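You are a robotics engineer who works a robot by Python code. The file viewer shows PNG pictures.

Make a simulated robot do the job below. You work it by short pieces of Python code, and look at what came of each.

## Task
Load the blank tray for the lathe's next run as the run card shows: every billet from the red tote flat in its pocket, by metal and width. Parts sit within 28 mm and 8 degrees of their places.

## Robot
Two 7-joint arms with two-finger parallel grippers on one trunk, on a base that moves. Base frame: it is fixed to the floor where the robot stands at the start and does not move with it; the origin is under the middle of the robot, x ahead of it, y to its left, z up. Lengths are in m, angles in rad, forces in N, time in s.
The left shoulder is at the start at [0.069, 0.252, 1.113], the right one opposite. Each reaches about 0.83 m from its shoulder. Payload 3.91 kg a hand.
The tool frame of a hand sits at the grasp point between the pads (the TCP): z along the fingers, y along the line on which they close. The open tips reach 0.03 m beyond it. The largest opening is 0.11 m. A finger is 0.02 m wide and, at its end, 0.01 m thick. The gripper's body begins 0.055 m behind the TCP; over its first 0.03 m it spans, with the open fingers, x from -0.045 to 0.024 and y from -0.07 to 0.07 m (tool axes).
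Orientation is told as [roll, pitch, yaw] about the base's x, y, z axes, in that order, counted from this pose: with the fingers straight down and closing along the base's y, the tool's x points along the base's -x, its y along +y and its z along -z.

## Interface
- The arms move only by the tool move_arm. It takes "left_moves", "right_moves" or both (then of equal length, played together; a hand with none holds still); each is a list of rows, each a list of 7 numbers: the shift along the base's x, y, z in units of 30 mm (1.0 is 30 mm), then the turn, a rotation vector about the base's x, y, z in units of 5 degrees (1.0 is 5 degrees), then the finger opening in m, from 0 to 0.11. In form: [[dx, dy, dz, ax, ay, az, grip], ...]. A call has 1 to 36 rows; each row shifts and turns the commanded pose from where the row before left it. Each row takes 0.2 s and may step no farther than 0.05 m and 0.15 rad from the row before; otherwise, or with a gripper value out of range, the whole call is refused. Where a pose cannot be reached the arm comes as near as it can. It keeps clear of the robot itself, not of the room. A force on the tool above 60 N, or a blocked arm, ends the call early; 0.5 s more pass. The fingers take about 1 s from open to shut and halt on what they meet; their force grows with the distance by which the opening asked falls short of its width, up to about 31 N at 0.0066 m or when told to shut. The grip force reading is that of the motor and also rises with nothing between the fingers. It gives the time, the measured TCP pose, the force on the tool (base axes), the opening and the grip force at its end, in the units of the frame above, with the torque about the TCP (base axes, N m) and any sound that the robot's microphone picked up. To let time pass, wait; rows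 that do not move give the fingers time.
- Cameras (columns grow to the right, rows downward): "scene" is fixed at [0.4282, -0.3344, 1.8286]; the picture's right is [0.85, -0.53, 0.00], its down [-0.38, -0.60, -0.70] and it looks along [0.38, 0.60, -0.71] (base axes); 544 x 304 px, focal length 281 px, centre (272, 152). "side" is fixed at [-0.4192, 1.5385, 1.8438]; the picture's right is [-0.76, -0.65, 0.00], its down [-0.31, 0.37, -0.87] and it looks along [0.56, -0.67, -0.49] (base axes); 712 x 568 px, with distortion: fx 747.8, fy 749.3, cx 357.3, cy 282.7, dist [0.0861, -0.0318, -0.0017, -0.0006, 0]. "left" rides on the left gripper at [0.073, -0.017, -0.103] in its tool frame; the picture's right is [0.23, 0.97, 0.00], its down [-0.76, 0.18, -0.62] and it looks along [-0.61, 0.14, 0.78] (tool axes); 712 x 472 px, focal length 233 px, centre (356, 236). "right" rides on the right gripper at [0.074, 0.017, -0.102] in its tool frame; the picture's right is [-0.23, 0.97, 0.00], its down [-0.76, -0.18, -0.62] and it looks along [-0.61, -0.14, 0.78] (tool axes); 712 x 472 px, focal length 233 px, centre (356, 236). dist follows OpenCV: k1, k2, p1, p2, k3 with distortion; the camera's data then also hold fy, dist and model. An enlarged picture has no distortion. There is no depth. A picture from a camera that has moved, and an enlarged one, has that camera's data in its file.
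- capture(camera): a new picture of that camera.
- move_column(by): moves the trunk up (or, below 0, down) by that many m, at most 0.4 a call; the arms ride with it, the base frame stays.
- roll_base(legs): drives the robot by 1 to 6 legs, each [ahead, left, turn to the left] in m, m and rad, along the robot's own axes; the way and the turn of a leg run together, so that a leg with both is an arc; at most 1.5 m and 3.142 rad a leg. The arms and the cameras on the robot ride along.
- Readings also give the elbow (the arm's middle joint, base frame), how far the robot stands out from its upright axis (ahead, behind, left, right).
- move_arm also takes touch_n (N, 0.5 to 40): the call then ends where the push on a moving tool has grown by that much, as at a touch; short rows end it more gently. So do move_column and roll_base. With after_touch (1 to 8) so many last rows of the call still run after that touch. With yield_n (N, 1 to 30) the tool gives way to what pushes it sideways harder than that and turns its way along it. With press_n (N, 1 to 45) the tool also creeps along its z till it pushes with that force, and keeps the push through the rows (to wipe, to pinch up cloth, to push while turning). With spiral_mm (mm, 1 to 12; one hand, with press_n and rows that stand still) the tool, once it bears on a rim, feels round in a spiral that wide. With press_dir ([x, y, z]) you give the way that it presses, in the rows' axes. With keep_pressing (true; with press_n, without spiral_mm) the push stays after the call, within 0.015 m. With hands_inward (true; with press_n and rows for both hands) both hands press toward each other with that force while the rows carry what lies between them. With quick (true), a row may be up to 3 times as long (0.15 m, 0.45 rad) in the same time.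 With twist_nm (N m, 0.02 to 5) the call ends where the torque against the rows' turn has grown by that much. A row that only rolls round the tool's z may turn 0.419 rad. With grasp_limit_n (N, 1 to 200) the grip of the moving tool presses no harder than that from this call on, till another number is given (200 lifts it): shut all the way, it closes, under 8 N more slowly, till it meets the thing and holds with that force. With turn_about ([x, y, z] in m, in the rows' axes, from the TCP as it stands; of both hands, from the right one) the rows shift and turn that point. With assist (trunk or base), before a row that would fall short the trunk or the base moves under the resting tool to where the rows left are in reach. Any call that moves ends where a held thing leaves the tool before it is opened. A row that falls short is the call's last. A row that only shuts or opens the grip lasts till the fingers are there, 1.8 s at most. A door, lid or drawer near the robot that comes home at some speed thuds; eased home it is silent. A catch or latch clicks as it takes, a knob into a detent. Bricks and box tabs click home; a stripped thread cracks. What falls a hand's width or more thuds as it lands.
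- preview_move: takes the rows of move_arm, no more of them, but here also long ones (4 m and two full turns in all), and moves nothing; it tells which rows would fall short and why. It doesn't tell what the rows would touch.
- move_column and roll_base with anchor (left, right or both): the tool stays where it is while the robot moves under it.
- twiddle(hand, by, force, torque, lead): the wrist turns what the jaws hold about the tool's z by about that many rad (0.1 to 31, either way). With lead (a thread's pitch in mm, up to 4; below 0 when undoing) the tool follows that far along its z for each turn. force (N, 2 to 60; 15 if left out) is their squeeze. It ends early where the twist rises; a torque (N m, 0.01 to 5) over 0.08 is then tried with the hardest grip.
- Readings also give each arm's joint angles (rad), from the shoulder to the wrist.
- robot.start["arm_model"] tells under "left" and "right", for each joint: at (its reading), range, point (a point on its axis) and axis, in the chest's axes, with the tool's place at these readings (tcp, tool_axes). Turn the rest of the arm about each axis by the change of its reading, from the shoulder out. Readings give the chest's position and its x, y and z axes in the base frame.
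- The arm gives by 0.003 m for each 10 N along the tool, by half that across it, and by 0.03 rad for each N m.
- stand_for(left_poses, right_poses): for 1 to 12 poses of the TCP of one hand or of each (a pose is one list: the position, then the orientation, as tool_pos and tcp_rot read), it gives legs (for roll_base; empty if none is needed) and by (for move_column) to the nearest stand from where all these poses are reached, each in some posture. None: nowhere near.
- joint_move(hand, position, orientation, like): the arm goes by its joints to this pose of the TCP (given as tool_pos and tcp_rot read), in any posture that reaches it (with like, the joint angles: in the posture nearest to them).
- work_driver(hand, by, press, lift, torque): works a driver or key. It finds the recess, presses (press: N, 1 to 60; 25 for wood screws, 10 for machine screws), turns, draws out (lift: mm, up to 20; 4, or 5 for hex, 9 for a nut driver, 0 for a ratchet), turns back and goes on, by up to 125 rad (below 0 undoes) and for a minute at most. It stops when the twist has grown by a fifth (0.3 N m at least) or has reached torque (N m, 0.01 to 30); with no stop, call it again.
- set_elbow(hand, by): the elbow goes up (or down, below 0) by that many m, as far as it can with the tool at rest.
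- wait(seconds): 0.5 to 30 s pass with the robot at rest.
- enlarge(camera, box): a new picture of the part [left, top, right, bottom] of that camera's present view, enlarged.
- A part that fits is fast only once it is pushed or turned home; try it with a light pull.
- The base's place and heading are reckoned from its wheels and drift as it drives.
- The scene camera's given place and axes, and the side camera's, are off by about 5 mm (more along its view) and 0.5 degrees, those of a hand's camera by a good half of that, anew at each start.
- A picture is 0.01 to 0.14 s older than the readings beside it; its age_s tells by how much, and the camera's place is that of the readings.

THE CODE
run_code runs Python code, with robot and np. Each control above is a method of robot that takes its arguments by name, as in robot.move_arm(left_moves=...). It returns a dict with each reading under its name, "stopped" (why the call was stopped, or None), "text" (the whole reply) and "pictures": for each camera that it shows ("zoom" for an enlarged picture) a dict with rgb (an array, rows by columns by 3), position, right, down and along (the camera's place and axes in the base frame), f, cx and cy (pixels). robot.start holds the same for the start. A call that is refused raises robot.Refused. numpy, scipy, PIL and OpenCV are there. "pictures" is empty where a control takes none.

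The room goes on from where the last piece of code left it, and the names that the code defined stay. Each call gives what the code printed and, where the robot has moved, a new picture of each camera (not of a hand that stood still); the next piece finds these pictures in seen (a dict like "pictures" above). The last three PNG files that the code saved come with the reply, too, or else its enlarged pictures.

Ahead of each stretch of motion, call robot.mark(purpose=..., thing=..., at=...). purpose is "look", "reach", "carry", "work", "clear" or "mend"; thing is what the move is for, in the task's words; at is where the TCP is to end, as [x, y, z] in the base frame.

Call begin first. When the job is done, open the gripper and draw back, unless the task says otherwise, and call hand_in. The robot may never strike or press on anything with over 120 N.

Request:
begin()

```text
The code runs in /workdir/runs/start0.
t: 0.0
left_tool_pos: [0.3172, 0.2925, 1.2846]
left_tcp_rot: [0.0, 0.0, 0.003]
left_force: [0.1, 0.2, -0.2]
left_torque: [0.0, 0.0, -0.01]
left_grip_width: 0.1101
left_finger_force: 0.1
left_joint angles: [0.318, 2.26, 1.007, 1.817, -0.648, 1.955, -2.269]
left_elbow: [0.1283, 0.4935, 1.3388]
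right_tool_pos: [0.3647, -0.025, 1.3327]
right_tcp_rot: [0.0, 0.0, 0.0]
right_force: [-0.7, 0.3, 0.2]
right_torque: [0.02, 0.02, -0.02]
right_grip_width: 0.11
right_finger_force: 0.1
right_joint angles: [2.96, 0.175, -1.473, 1.25, -0.749, 2.011, -1.826]
right_elbow: [0.2769, -0.279, 1.3748]
trunk travel left (down, up): [-0.377, 0.137]
robot x, y, heading: [-0.001, 0.0006, -0.003]
stands out: [0.409, 0.299, 0.571, 0.349]
chest position: [0.052, -0.0005, 1.1221]
chest axes: [[0.8765, 0.0, -0.4814], [0.0, 1.0, 0.0], [0.4814, 0.0, 0.8765]]
at 0 s; pictures: scene, right, left, side
```

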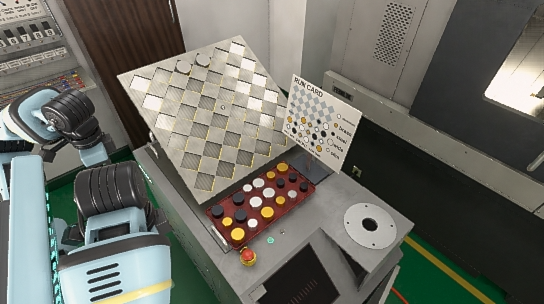

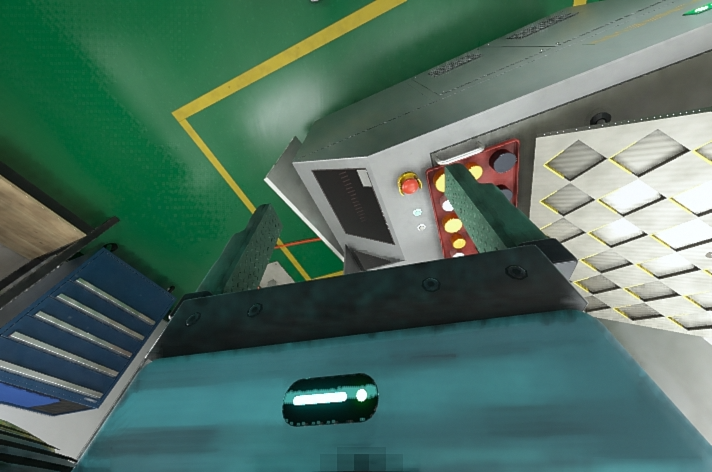

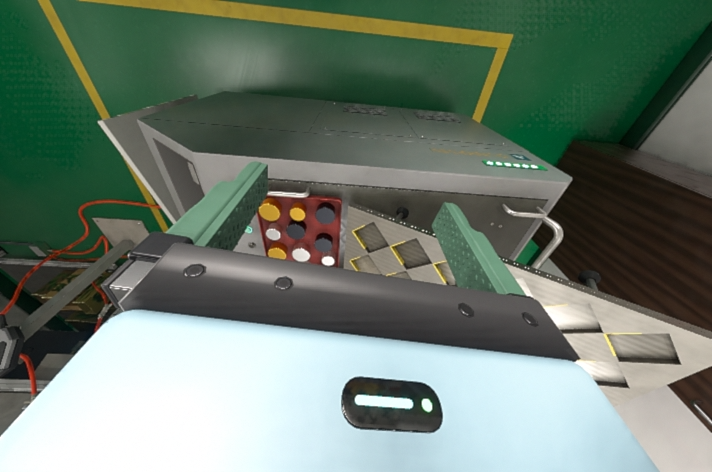

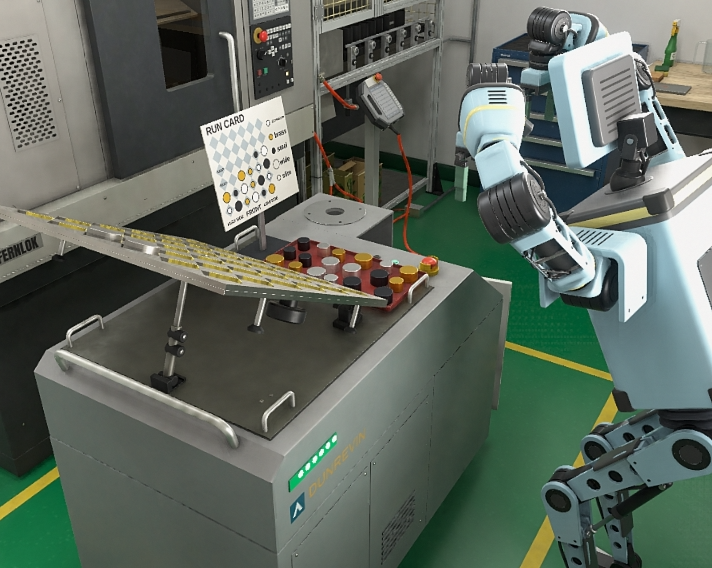

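```python
from PIL import Image
print(robot.start.keys())
def save(p,name):
    Image.fromarray(p['rgb']).save(name)
z1=robot.enlarge(camera='scene',box=[275,65,370,180])
z2=robot.enlarge(camera='side',box=[190,90,310,235])
z3=robot.enlarge(camera='scene',box=[195,150,325,260])
for z in (z1,z2,z3):
    p=z['pictures']['zoom']; print(p['rgb'].shape,{k:v for k,v in p.items() if k!='rgb'})
save(z1['pictures']['zoom'],'a.png');save(z2['pictures']['zoom'],'b.png');save(z3['pictures']['zoom'],'c.png')
```

```text
dict_keys(['stopped', 'text', 't', 'left_tool_pos', 'left_tcp_rot', 'left_force', 'left_torque', 'left_grip_width', 'left_finger_force', 'left_joint angles', 'left_elbow', 'right_tool_pos', 'right_tcp_rot', 'right_force', 'right_torque', 'right_grip_width', 'right_finger_force', 'right_joint angles', 'right_elbow', 'trunk travel left (down, up)', 'robot x, y, heading', 'stands out', 'chest position', 'chest axes', 'pictures', 'arm_model'])
(304, 544, 3) {'position': array([ 0.4282, -0.3344,  1.8286]), 'right': array([ 0.8467, -0.5321,  0.    ]), 'down': array([-0.3775, -0.6006, -0.7048]), 'along': array([ 0.3751,  0.5967, -0.7094]), 'f': 742.7, 'cx': 138.5, 'cy': 230.0, 'age_s': 0.058}
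(571, 712, 3) {'position': array([-0.4192,  1.5385,  1.8438]), 'right': array([-0.7637, -0.6455,  0.    ]), 'down': array([-0.3145,  0.3721, -0.8733]), 'along': array([ 0.5637, -0.6669, -0.4873]), 'f': 2972.9, 'cx': 780.1, 'cy': 758.9, 'age_s': 0.079}
(304, 544, 3) {'position': array([ 0.4282, -0.3344,  1.8286]), 'right': array([ 0.8467, -0.5321,  0.    ]), 'down': array([-0.3775, -0.6006, -0.7048]), 'along': array([ 0.3751,  0.5967, -0.7094]), 'f': 776.4, 'cx': 305.2, 'cy': 5.5, 'age_s': 0.058}
at 0 s; pictures: a.png, b.png, c.png
```

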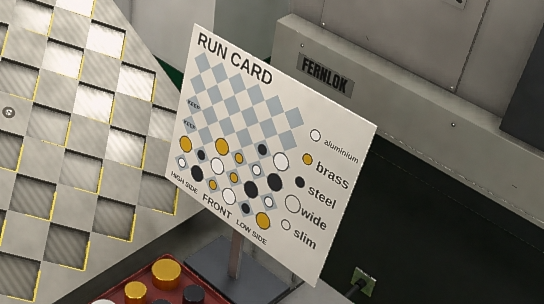

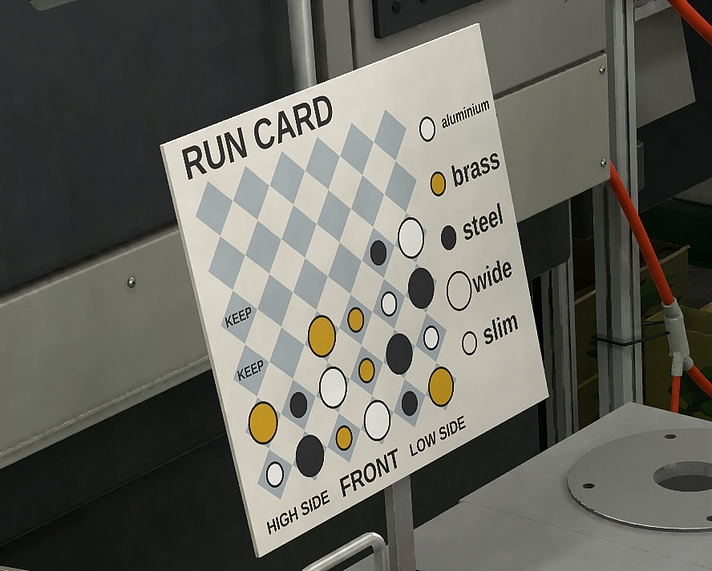

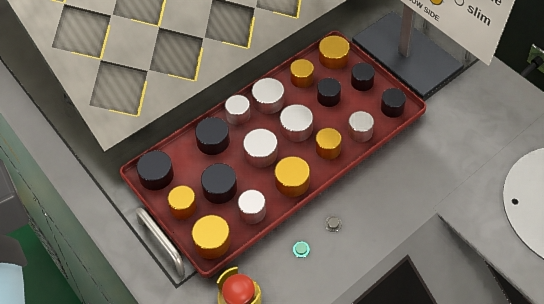

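```python
Z={}
def zoom(cam,box,name=None):
    p=robot.enlarge(camera=cam,box=box)['pictures']['zoom']
    if name:
        Z[name]=p; save(p,name+'.png')
    return p
p=zoom('scene',[110,25,300,215],'tray')
print({k:v for k,v in p.items() if k!='rgb'})
p=zoom('side',[0,180,300,400],'trayS')
p=zoom('side',[250,220,450,330],'toteS')
print(robot.start['arm_model'])
```

```text
{'position': array([ 0.4282, -0.3344,  1.8286]), 'right': array([ 0.8467, -0.5321,  0.    ]), 'down': array([-0.3775, -0.6006, -0.7048]), 'along': array([ 0.3751,  0.5967, -0.7094]), 'f': 449.5, 'cx': 379.2, 'cy': 203.2, 'age_s': 0.058}
{'left': {'at': [0.31817, 2.2609, 1.00793, 1.81671, -0.64822, 1.95407, -2.26823], 'range': [[-1.15192, 2.96706], [-0.40143, 2.56563], [-2.56563, 2.56563], [0.03491, 2.51327], [-2.86234, 2.86234], [-2.00713, 2.00713], [-3.00197, 3.00197]], 'point': [[0.02, 0.182, 0.0], [0.02, 0.252, 0.0], [0.0001, 0.329, 0.0604], [-0.0372, 0.4925, 0.2248], [-0.0071, 0.4412, 0.3087], [0.0644, 0.2929, 0.4373], [0.0909, 0.2929, 0.3891]], 'axis': [[0.0, -1.0, 0.0], [0.9498, 0.0, 0.3128], [0.1991, -0.7712, -0.6047], [0.932, 0.3398, -0.1264], [-0.3423, 0.7099, -0.6156], [0.6708, 0.6434, 0.3689], [-0.4822, 0.0004, 0.876]], 'slides': [False, False, False, False, False, False, False], 'tcp': [0.156, 0.2928, 0.2708], 'tool_axes': [[-0.876, -0.0015, -0.4822], [-0.0011, 1.0, -0.0011], [0.4822, -0.0004, -0.876]]}, 'right': {'at': [2.95973, 0.17383, -1.47393, 1.25018, -0.74927, 2.00992, -1.82579], 'range': [[-1.15192, 2.96706], [-0.40143, 2.56563], [-2.56563, 2.56563], [0.03491, 2.51327], [-2.86234, 2.86234], [-2.00713, 2.00713], [-3.00197, 3.00197]], 'point': [[0.02, -0.182, 0.0], [0.02, -0.252, 0.0], [0.0378, -0.2693, 0.0967], [0.0773, -0.2802, 0.328], [0.0826, -0.2083, 0.4012], [0.0816, -0.0253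, 0.5021], [0.1081, -0.0253, 0.4539]], 'axis': [[0.0, -1.0, 0.0], [0.9835, 0.0, -0.1808], [0.1781, -0.173, 0.9687], [-0.9819, -0.0953, 0.1635], [-0.0047, 0.8758, 0.4826], [-0.8478, 0.2525, -0.4664], [0.482, -0.0001, -0.8762]], 'slides': [False, False, False, False, False, False, False], 'tcp': [0.1732, -0.0253, 0.3356], 'tool_axes': [[-0.8762, 0.0002, -0.482], [0.0002, 1.0, 0.0], [0.482, -0.0001, -0.8762]]}}
at 0 s; pictures: tray.png, trayS.png, toteS.png
```

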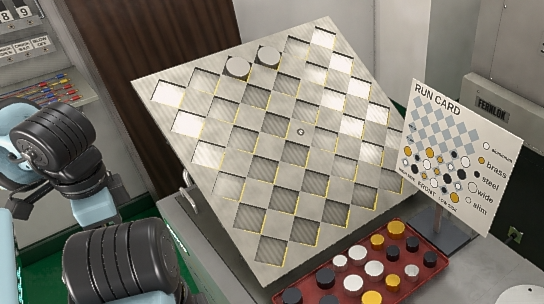

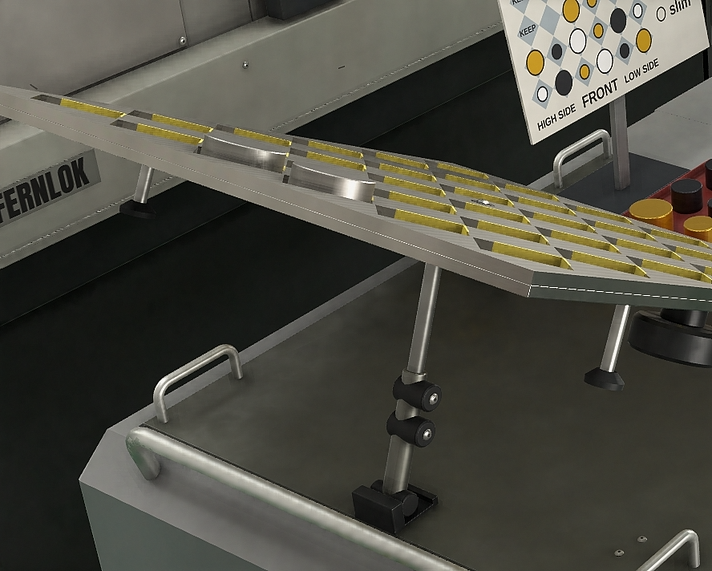

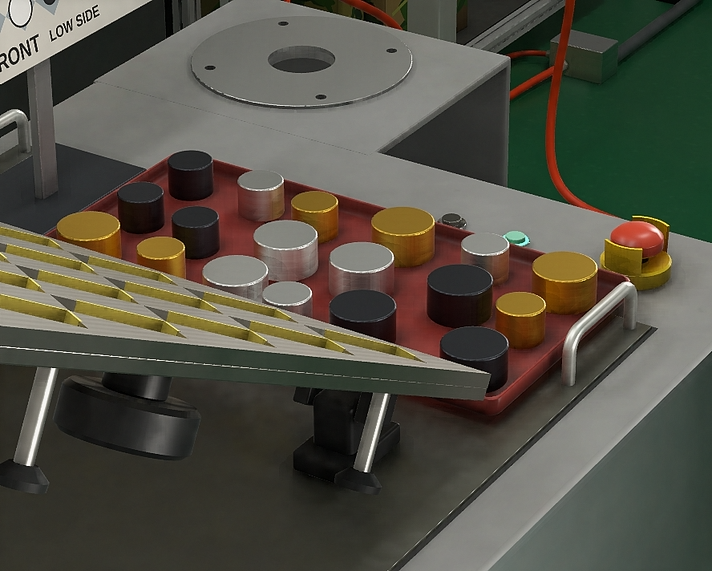

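```python
import cv2
def camdict(p):
    return dict(pos=np.array(p['position']),R=np.array([p['right'],p['down'],p['along']]),f=p['f'],cx=p['cx'],cy=p['cy'])
def proj(c,P):
    P=np.atleast_2d(P); q=(P-c['pos'])@c['R'].T
    return np.stack([c['f']*q[:,0]/q[:,2]+c['cx'],c['f']*q[:,1]/q[:,2]+c['cy']],1)
def ray(c,uv):
    uv=np.atleast_2d(np.array(uv,float))
    d=np.stack([(uv[:,0]-c['cx'])/c['f'],(uv[:,1]-c['cy'])/c['f'],np.ones(len(uv))],1)@c['R']
    return d/np.linalg.norm(d,axis=1,keepdims=True)
def mosaic(cam,box,k=6):
    W,H,f0,cx0,cy0={'scene':(544,304,281,272,152),'side':(712,568,747.8,357.3,282.7)}[cam]
    tw,th=W/k,H/k
    l,t,r,b=box
    out=np.zeros((int((b-t)*k),int((r-l)*k),3),np.uint8)
    F=f0*k; CX=(cx0-l)*k; CY=(cy0-t)*k
    xs=np.arange(l,r,tw*0.85); ys=np.arange(t,b,th*0.85)
    for y in ys:
        for x in xs:
            x=min(x,W-tw); y=min(y,H-th)
            p=robot.enlarge(camera=cam,box=[float(x),float(y),float(x+tw),float(y+th)])['pictures']['zoom']
            s=F/p['f']
            M=np.array([[s,0,CX-s*p['cx']+0.5*(s-1)],[0,s,CY-s*p['cy']+0.5*(s-1)]])
            im=cv2.warpAffine(p['rgb'],M,(out.shape[1],out.shape[0]),flags=cv2.INTER_CUBIC)
            m=np.zeros(p['rgb'].shape[:2],np.uint8); m[3:-3,3:-3]=255
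            m=cv2.warpAffine(m,M,(out.shape[1],out.shape[0]),flags=cv2.INTER_NEAREST)>0
            out[m]=im[m]
    c=camdict(p); c.update(f=F,cx=CX,cy=CY,rgb=out)
    return c
MS=mosaic('scene',[110,28,330,260])
Image.fromarray(MS['rgb']).save('ms.png')
print(MS['rgb'].shape)
MD=mosaic('side',[0,190,440,330],k=4)
Image.fromarray(MD['rgb']).save('md.png')
print(MD['rgb'].shape)
```

```text
(1392, 1320, 3)
(560, 1760, 3)
at 0 s; pictures: ms.png, md.png
```

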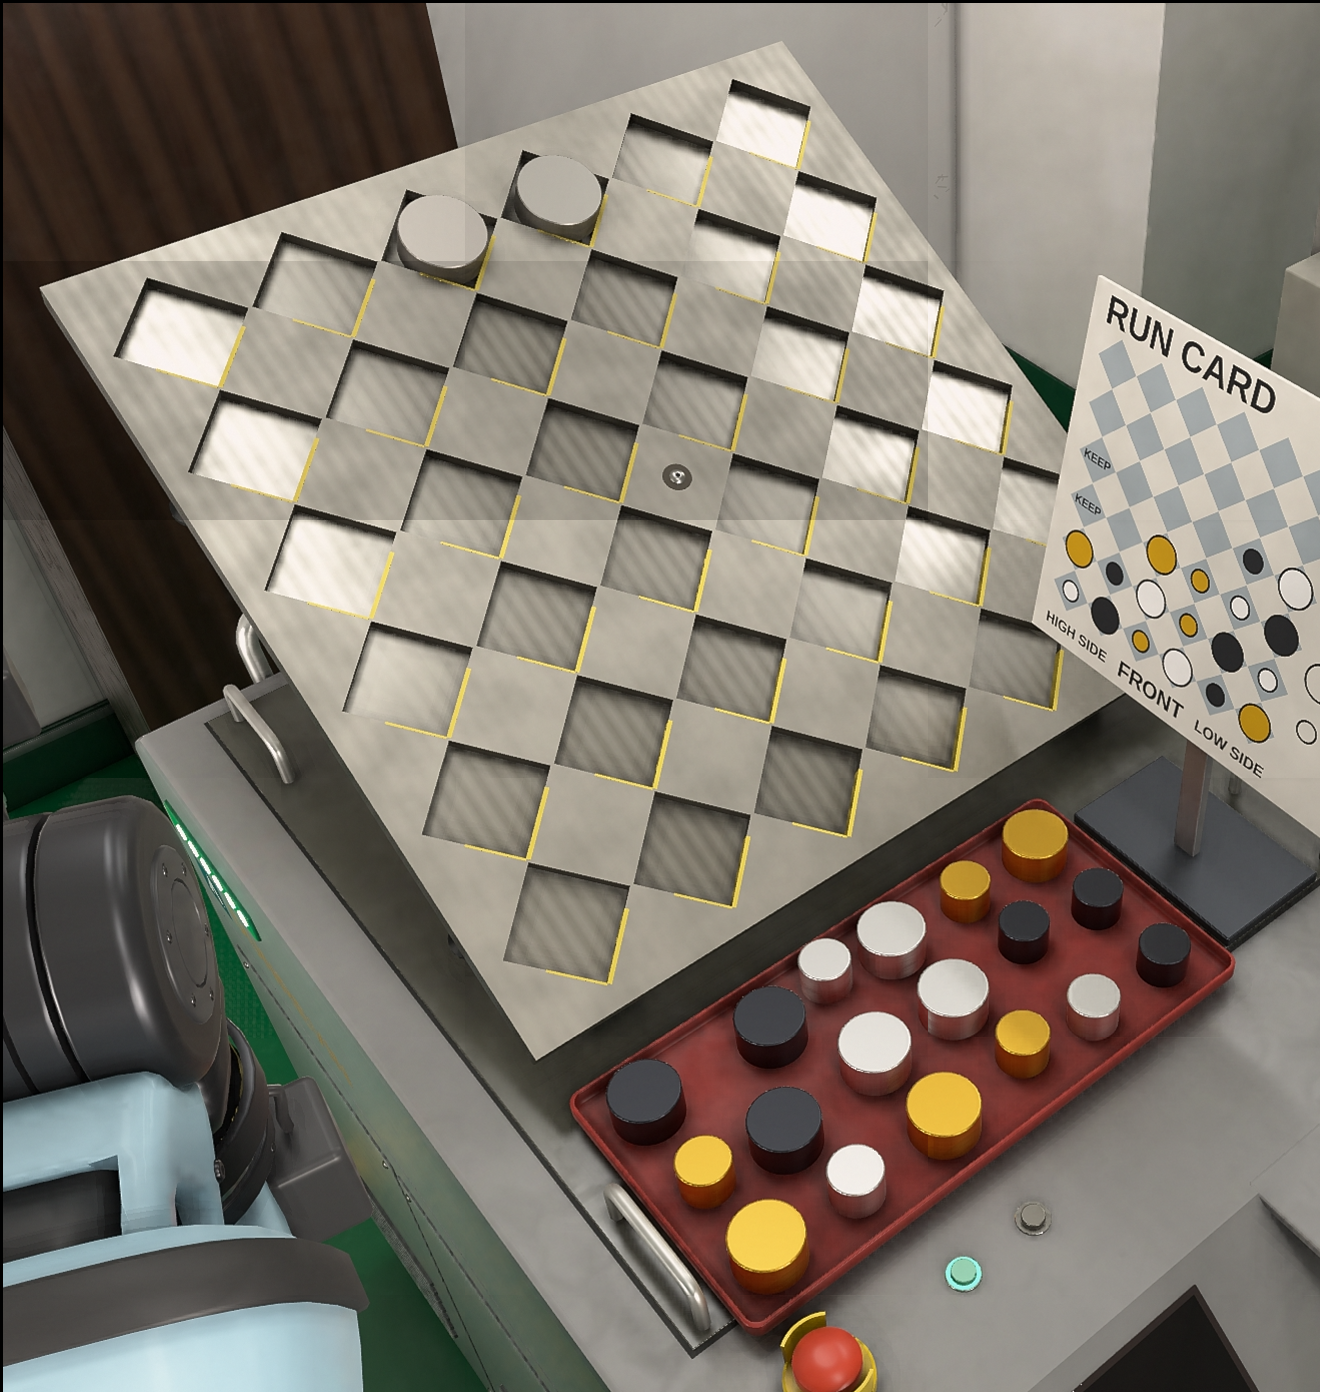

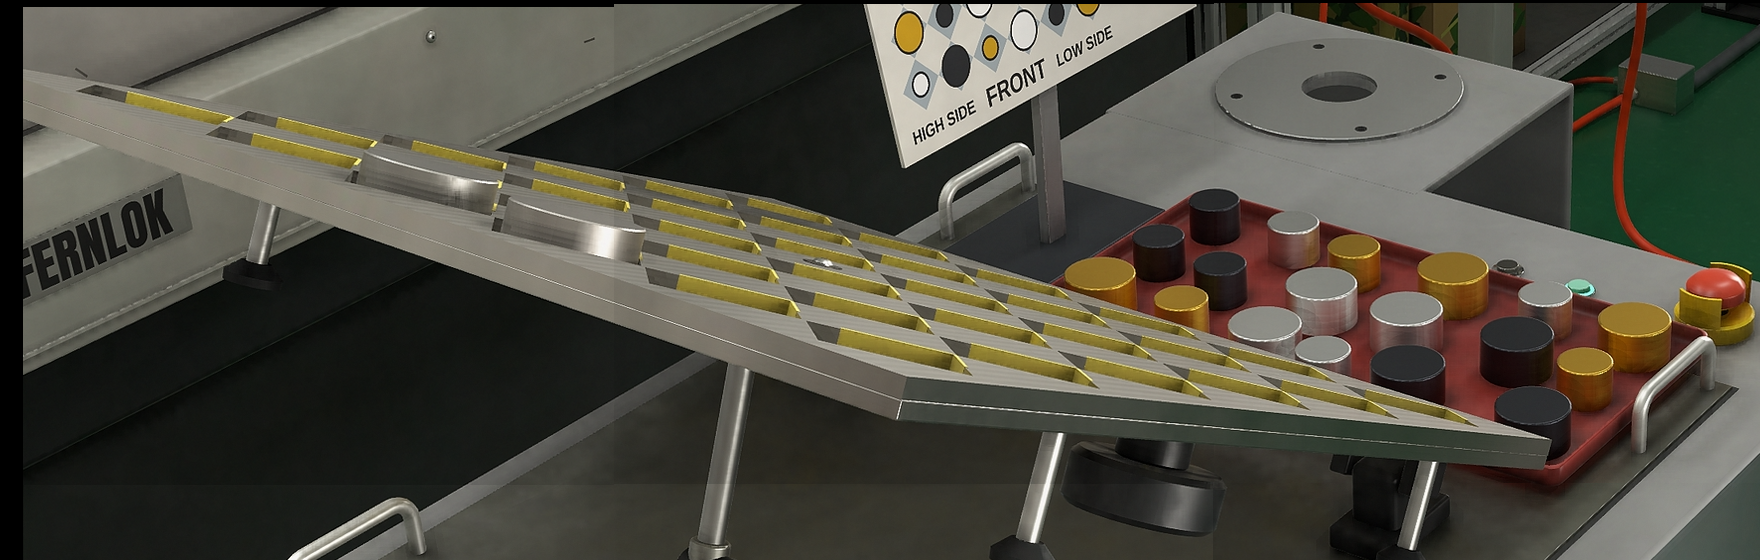

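```python
def tri(obs):
    A=np.zeros((3,3));b=np.zeros(3)
    for c,uv in obs:
        d=ray(c,uv)[0]; M=np.eye(3)-np.outer(d,d); A+=M; b+=M@c['pos']
    X=np.linalg.solve(A,b)
    res=[np.linalg.norm(np.cross(ray(c,uv)[0],X-c['pos'])) for c,uv in obs]
    return X,res
B=[('brass','wide',(1035,832),(1100,272)),('brass','slim',(965,879),(1181,298)),('steel','slim',(1097,886),(1159,237)),
('steel','slim',(1163,942),(1215,200)),('steel','slim',(1024,920),(1220,264)),('alu','wide',(891,928),(1264,324)),
('alu','slim',(825,960),(1323,350)),('alu','wide',(953,986),(1321,283)),('alu','slim',(1094,993),(1293,223)),
('brass','slim',(1023,1030),(1354,248)),('steel','wide',(770,1013),(1408,363)),('alu','wide',(875,1040),(1406,309)),
('brass','wide',(944,1103),(1452,269)),('steel','wide',(645,1088),(1532,406)),('steel','wide',(784,1117),(1516,334)),
('brass','slim',(704,1159),(1585,361)),('alu','slim',(856,1168),(1545,295)),('brass','wide',(767,1233),(1635,322))]
np.set_printoptions(precision=4,suppress=True,linewidth=150)
for i,(m,w,a,b) in enumerate(B):
    X,r=tri([(MS,a),(MD,b)]); print(i,m,w,X,np.round(r,4))
for n,a,b in [('FH',(41,288),(905,374)),('FL',(537,1060),(1551,439)),('screw',(677,477),(823,263)),('estop',(827,1358),(1716,283)),('green',(963,1271),(1581,286))]:
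    X,r=tri([(MS,a),(MD,b)]); print(n,X,np.round(r,4))
MC=mosaic('side',[195,90,305,235],k=6)
Image.fromarray(MC['rgb']).save('mc.png')
for h in ('left','right'):
    print({k:v for k,v in robot.start['pictures'][h].items() if k!='rgb'})
zoom('right',[400,100,712,330],'r0'); zoom('left',[220,160,480,330],'l0');
```

```text
0 brass wide [0.8953 0.3239 0.9281] [0. 0.]
1 brass slim [0.8299 0.3139 0.9269] [0.0002 0.0002]
2 steel slim [0.9041 0.2596 0.927 ] [0.0003 0.0003]
3 steel slim [0.9129 0.1949 0.9283] [0.0002 0.0002]
4 steel slim [0.8446 0.2616 0.9267] [0.0003 0.0003]
5 alu wide [0.7644 0.3043 0.9263] [0.0003 0.0003]
6 alu slim [0.7132 0.3045 0.9255] [0.0006 0.0006]
7 alu wide [0.7737 0.2393 0.9275] [0.0007 0.0007]
8 alu slim [0.8488 0.185  0.9276] [0.0009 0.0009]
9 brass slim [0.793  0.1854 0.9269] [0.0014 0.0014]
10 steel wide [0.6607 0.284  0.9268] [0.0018 0.0018]
11 alu wide [0.7085 0.2296 0.9268] [0.0013 0.0013]
12 brass wide [0.7218 0.1662 0.9267] [0.001 0.001]
13 steel wide [0.568  0.2751 0.9259] [0.002 0.002]
14 steel wide [0.6323 0.2099 0.9267] [0.0015 0.0015]
15 brass slim [0.5772 0.2095 0.9265] [0.002 0.002]
16 alu slim [0.6522 0.1551 0.9266] [0.0019 0.0019]
17 brass wide [0.5864 0.1455 0.9255] [0.0028 0.0028]
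FH [0.4394 0.8567 1.2421] [0.0004 0.0004]
FL [0.5175 0.32   0.9412] [0.0014 0.0014]
screw [0.7822 0.6333 1.0925] [0.0009 0.0009]
estop [0.5808 0.0619 0.9224] [0.0022 0.0022]
green [0.6804 0.0787 0.8934] [0.002 0.002]
{'position': array([0.2452, 0.2753, 1.3888]), 'right': array([-0.2278,  0.9737, -0.0014]), 'down': array([0.761 , 0.179 , 0.6236]), 'along': array([ 0.6075,  0.141 , -0.7817]), 'f': 233.3, 'cx': 356.0, 'cy': 236.0, 'age_s': 0.024}
{'position': array([ 0.2908, -0.0085,  1.4354]), 'right': array([ 0.2269,  0.9739, -0.0002]), 'down': array([ 0.7616, -0.1773,  0.6234]), 'along': array([ 0.6071, -0.1417, -0.7819]), 'f': 233.3, 'cx': 356.0, 'cy': 236.0, 'age_s': 0.017}
at 0 s; pictures: mc.png, r0.png, l0.png
```

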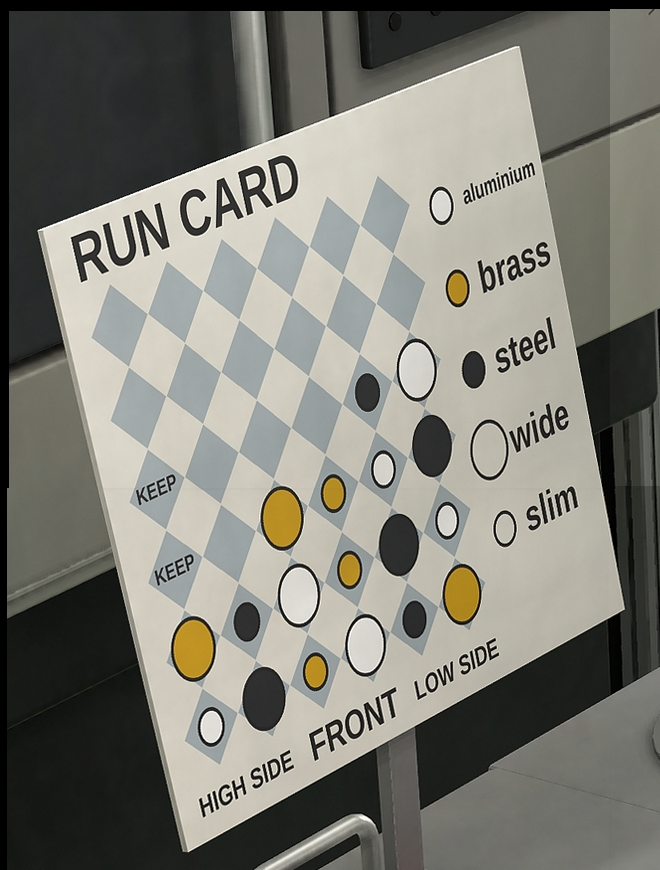

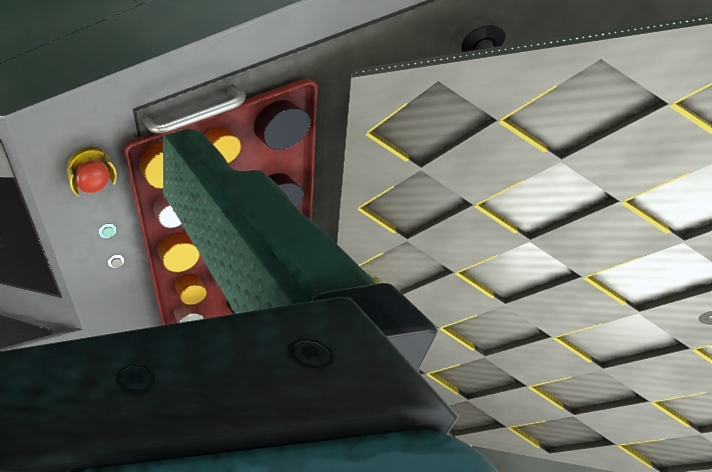

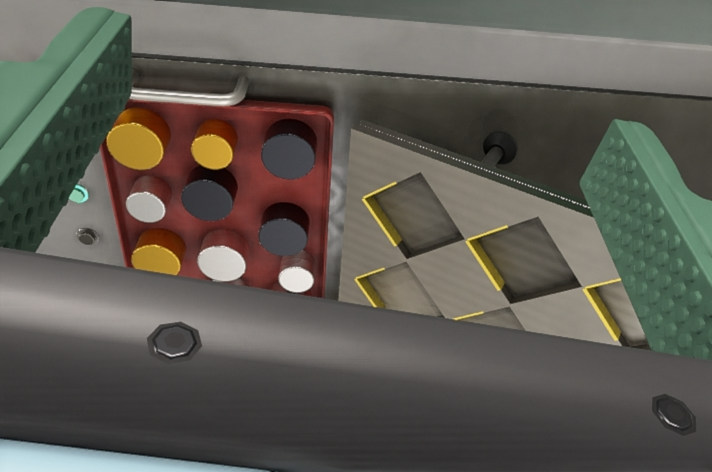

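```python
from scipy.spatial.transform import Rotation as Rot
from scipy.optimize import least_squares
R0=np.diag([-1.,1,-1])
def rpy2R(r): return Rot.from_euler('xyz',r).as_matrix()@R0
def R2rpy(R): return Rot.from_matrix(R@R0.T).as_euler('xyz')
def mk(p,kind):
    c=camdict(p); c['rgb']=p['rgb']; c['kind']=kind; return c
MS['kind']='scene'; MD['kind']='side'; MC['kind']='side'
R0c=mk(Z['r0'],'right'); L0c=mk(Z['l0'],'left')
def corr(c,d):
    # d: 3 shift (camera axes), 3 rot (camera axes)
    c2=dict(c); c2['pos']=c['pos']+d[:3]@c['R']; c2['R']=Rot.from_rotvec(d[3:]).as_matrix()@c['R']; return c2
KINDS=['scene','side','left','right']
def trayR(t): return Rot.from_euler('xyz',t[3:6]).as_matrix()
def tp(t,uvn): return t[:3]+np.atleast_2d(uvn)@trayR(t).T
def pk(t,r,c,corner=None):
    p,a=t[6],t[7]
    o={None:(0,0),'H':(0,a),'L':(0,-a),'F':(-a,0),'B':(a,0)}[corner]
    return np.array([(r-2.5)*p+o[0],(2.5-c)*p+o[1],0])
def feat(t,f):
    if f=='screw': return np.array([0,0,0.001])
    if isinstance(f,str): return np.array([{'F':-1,'B':1}[f[0]]*t[8],{'H':1,'L':-1}[f[1]]*t[9],0])
    return pk(t,*f)
TO=[(MS,(0,0,'H'),(147,279)),(MS,(0,0,'L'),(221,386)),(MS,(0,0,'F'),(114,357)),(MS,(0,5,'H'),(529,863)),(MS,(0,5,'B'),(631,885)),(MS,(0,5,'L'),(610,984)),(MS,(0,5,'F'),(503,960)),
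(MS,(5,0,'H'),(733,80)),(MS,(5,0,'B'),(811,106)),(MS,(5,0,'L'),(799,168)),(MS,(4,5,'L'),(1057,709)),(MS,(1,0,'H'),(282,234)),(MS,(3,5,'L'),(957,771)),(MS,(2,5,'L'),(851,836)),(MS,(1,5,'L'),(736,907)),
(MS,'FH',(41,288)),(MS,'FL',(537,1060)),(MS,'BH',(781,41)),(MS,'screw',(677,477)),(MD,'FH',(905,374)),(MD,'FL',(1551,439)),(MD,'screw',(823,264)),
(R0c,'FL',(351,77)),(R0c,(0,5,'F'),(437,81)),(R0c,(0,5,'H'),(497,120)),(R0c,(0,5,'B'),(418,166)),(R0c,(0,5,'L'),(367,133)),(R0c,(0,4,'F'),(601,60)),(R0c,(0,4,'H'),(668,103)),(R0c,(0,4,'B'),(562,157)),(R0c,(0,4,'L'),(500,121)),
(L0c,'FL',(352,128)),(L0c,(0,5,'F'),(418,173)),(L0c,(0,5,'H'),(463,239)),(L0c,(0,5,'B'),(405,258)),(L0c,(0,5,'L'),(362,198)),(L0c,(0,4,'F'),(538,217)),(L0c,(0,4,'H'),(579,287)),(L0c,(0,4,'B'),(511,303)),(L0c,(0,4,'L'),(467,240))]
BO=[(MS,i,b[2]) for i,b in enumerate(B)]+[(MD,i,b[3]) for i,b in enumerate(B)]
BO+=[(L0c,17,(136,144)),(L0c,15,(212,150)),(L0c,13,(288,155)),(L0c,16,(146,205)),(L0c,14,(206,199)),(L0c,10,(282,234)),(L0c,11,(222,263)),(L0c,6,(296,278)),(R0c,13,(286,131))]
def unpack(x):
    return {k:x[6*i:6*i+6] for i,k in enumerate(KINDS)},x[24:34],x[34:70].reshape(18,2),x[70]
SIG={'scene':[.005,.005,.008]+[.0087]*3,'side':[.005,.005,.008]+[.0087]*3,'left':[.003]*3+[.005]*3,'right':[.003]*3+[.005]*3}
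def res(x):
    d,t,bxy,bz=unpack(x); r=[]
    for c,f,uv in TO: r+=list((proj(corr(c,d[c['kind']]),tp(t,feat(t,f)))[0]-uv)/1.0)
    for c,i,uv in BO: r+=list((proj(corr(c,d[c['kind']]),[*bxy[i],bz])[0]-uv)/1.0)
    for k in KINDS: r+=list(d[k]/SIG[k])
    return np.array(r)
x0=np.r_[np.zeros(24),[0.782,0.633,1.092,0.5,0,0.14,0.095,0.046,0.31,0.31],np.array([tri([(MS,b[2]),(MD,b[3])])[0][:2] for b in B]).ravel(),0.927]
s=least_squares(res,x0,x_scale=0.01); X=s.x
d,T,BXY,BZ=unpack(X)
print(np.sqrt(np.mean(s.fun**2)),np.abs(s.fun).max()); print(d); print(T,np.degrees(T[3:6])); print(BXY,BZ)
print(np.sqrt(np.diag(np.linalg.inv(s.jac.T@s.jac)))[24:37])
```

```text
0.8206559491852726 2.603205879436814
{'scene': array([-0.0001,  0.0021, -0.0059,  0.001 ,  0.0009, -0.0028]), 'side': array([-0.002 ,  0.0009,  0.0035,  0.0017, -0.001 ,  0.004 ]), 'left': array([ 0.0003, -0.0006,  0.0001,  0.0026, -0.0027,  0.0051]), 'right': array([ 0.0006,  0.0008, -0.0005,  0.0037, -0.0021, -0.0036])}
[0.7818 0.636  1.0878 0.5067 0.0047 0.1485 0.0984 0.0477 0.3095 0.3118] [29.0326  0.272   8.5056]
[[0.8948 0.3245]
 [0.8287 0.3146]
 [0.9033 0.2599]
 [0.9128 0.1949]
 [0.8435 0.262 ]
 [0.7628 0.305 ]
 [0.7112 0.3055]
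 [0.7726 0.2398]
 [0.8482 0.1851]
 [0.7919 0.1855]
 [0.6586 0.2845]
 [0.7071 0.2303]
 [0.7203 0.1664]
 [0.5658 0.2756]
 [0.6305 0.2101]
 [0.5751 0.2101]
 [0.6506 0.1554]
 [0.5843 0.1458]] 0.9220709500383655
[0.0032 0.0033 0.0028 0.0021 0.002  0.0026 0.0004 0.0003 0.0014 0.0014 0.0037 0.0031 0.0035]
at 0 s; pictures: none, as the robot has not moved
```

```python
from scipy.ndimage import map_coordinates, gaussian_filter
def C(c): return corr(c,d[c['kind']])
def onplane(c,uv,p0,n):
    r=ray(c,uv); k=((np.array(p0)-c['pos'])@n)/(r@n); return c['pos']+r*k[:,None]
def circ(cen,r,R=np.eye(3),n=72):
    a=np.linspace(0,2*np.pi,n,endpoint=False); return cen+np.stack([r*np.cos(a),r*np.sin(a),0*a],1)@R.T
def draw(img,c,P,col=(0,255,0),closed=True,s=1,off=(0,0)):
    uv=((proj(c,P)-off)+0.5)*s-0.5; cv2.polylines(img,[np.round(uv*16).astype(np.int32)],closed,col,1,cv2.LINE_AA,4)
def crop(c,box,s):
    l,t,r,b=box; return cv2.resize(c['rgb'][t:b,l:r],None,fx=s,fy=s,interpolation=cv2.INTER_CUBIC)
RAD={'wide':0.025,'slim':0.018}; HB=0.03
box=(560,780,1250,1340); im=crop(MS,box,2)
box2=(1040,170,1720,500); im2=crop(MD,box2,2)
for i,b in enumerate(B):
    for z in (BZ,BZ-HB):
        draw(im,C(MS),circ(np.r_[BXY[i],z],RAD[b[1]]),s=2,off=box[:2])
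        draw(im2,C(MD),circ(np.r_[BXY[i],z],RAD[b[1]]),s=2,off=box2[:2])
Image.fromarray(im).save('a.png');Image.fromarray(im2).save('b.png')
S0=mk(robot.enlarge(camera='side',box=[0,0,712,568])['pictures']['zoom'],'side')
Image.fromarray(S0['rgb']).save('c.png')
MS2=mosaic('scene',[270,65,370,180]); MS2['kind']='scene'; Image.fromarray(MS2['rgb']).save('ms2.png')
```

```text
at 0 s; pictures: b.png, c.png, ms2.png
```

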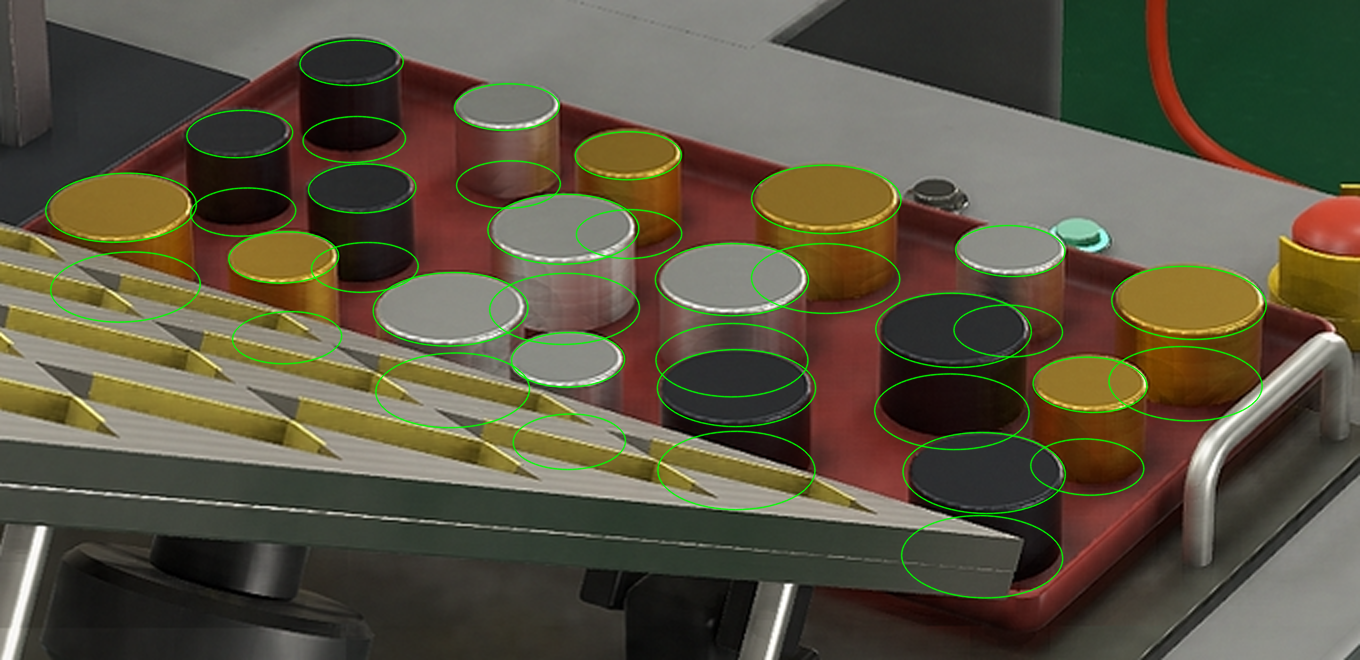

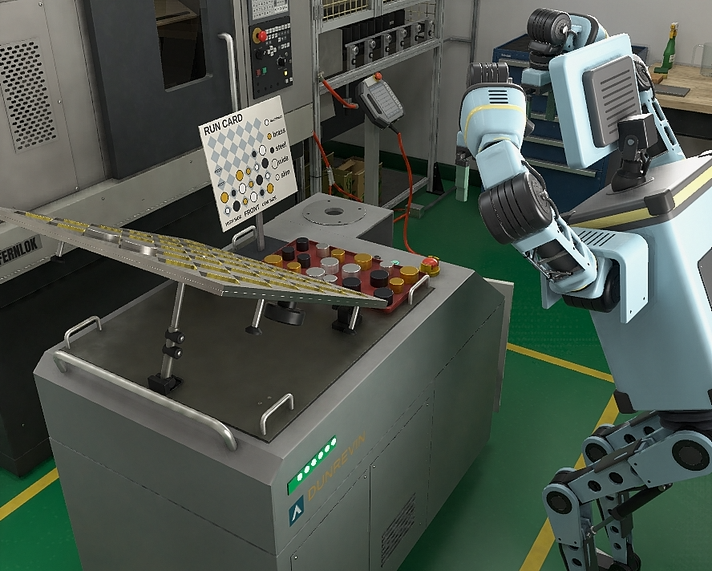

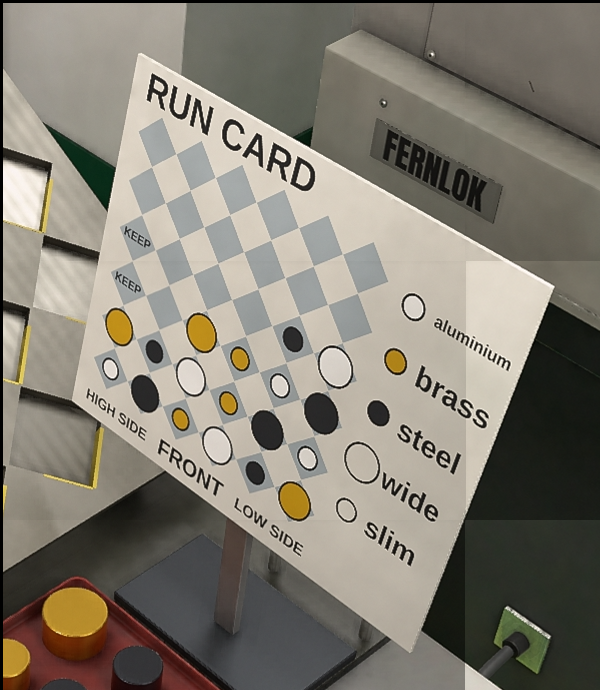

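```python
CARD=[]
for a,b in [((139,54),(43,229)),((554,287),(518,46)),((413,652),(625,609)),((72,397),(188,851))]:
    P,r=tri([(C(MS2),a),(C(MC),b)]); CARD.append(P); print(P,np.round(r,4))
# cabinet top front edge (on the deck plane)
for z in (0.885,):
    print(onplane(C(MS),[(137,738),(610,1390),(206,722),(693,1356)],[0,0,z],np.array([0,0,1.])))
    print(onplane(C(S0),[(276,457),(472,268),(268,440)],[0,0,z],np.array([0,0,1.])))
print('tote',onplane(C(MS),[(570,1105),(752,1333),(1236,965),(1037,798)],[0,0,0.905],np.array([0,0,1.])))
print('handle',tri([(C(MS),(618,1190)),(C(MD),(1645,400))]),tri([(C(MS),(696,1290)),(C(MD),(1705,340))]))
RAD={'wide':0.0245,'slim':0.0175}; HB=0.025; DEP=0.010
box=(560,780,1250,1340); im=crop(MS,box,2)
for i,b in enumerate(B):
    for z in (BZ,BZ-HB):
        draw(im,C(MS),circ(np.r_[BXY[i],z],RAD[b[1]]),s=2,off=box[:2])
Image.fromarray(im).save('a.png')
def pockets(im,c,s,off,dep=DEP):
    for r in range(6):
        for cc in range(6):
            P=np.array([pk(T,r,cc,k) for k in 'HBLF'])
            draw(im,c,tp(T,P),s=s,off=off)
            draw(im,c,tp(T,P-[0,0,dep]),col=(255,0,0),s=s,off=off)
box=(400,600,900,1000); im=crop(MS,box,3); pockets(im,C(MS),3,box[:2]); Image.fromarray(im).save('b.png')
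box=(330,130,640,340); im=crop(L0c,box,4); pockets(im,C(L0c),4,box[:2]); Image.fromarray(im).save('c.png')
```

```text
[1.007  0.4347 1.2809] [0.0008 0.0008]
[1.0547 0.1189 1.2809] [0.0012 0.0012]
[1.0067 0.112  1.0169] [0.0004 0.0004]
[0.9588 0.4292 1.018 ] [0.0005 0.0005]
[[0.3666 0.8169 0.885 ]
 [0.4702 0.1259 0.885 ]
 [0.4178 0.8059 0.885 ]
 [0.5192 0.1188 0.885 ]]
[[ 0.3774  0.824   0.885 ]
 [ 0.506  -0.0324  0.885 ]
 [ 0.4221  0.8011  0.885 ]]
tote [[0.5229 0.3019 0.905 ]
 [0.5518 0.1035 0.905 ]
 [0.9519 0.1622 0.905 ]
 [0.9237 0.3648 0.905 ]]
handle (array([0.5214, 0.2201, 0.919 ]), [np.float64(0.0013229963746386087), np.float64(0.001322996374638528)]) (array([0.5344, 0.1362, 0.9213]), [np.float64(0.00024478386824076964), np.float64(0.00024478386824064533)])
at 0 s; pictures: a.png, b.png, c.png
```

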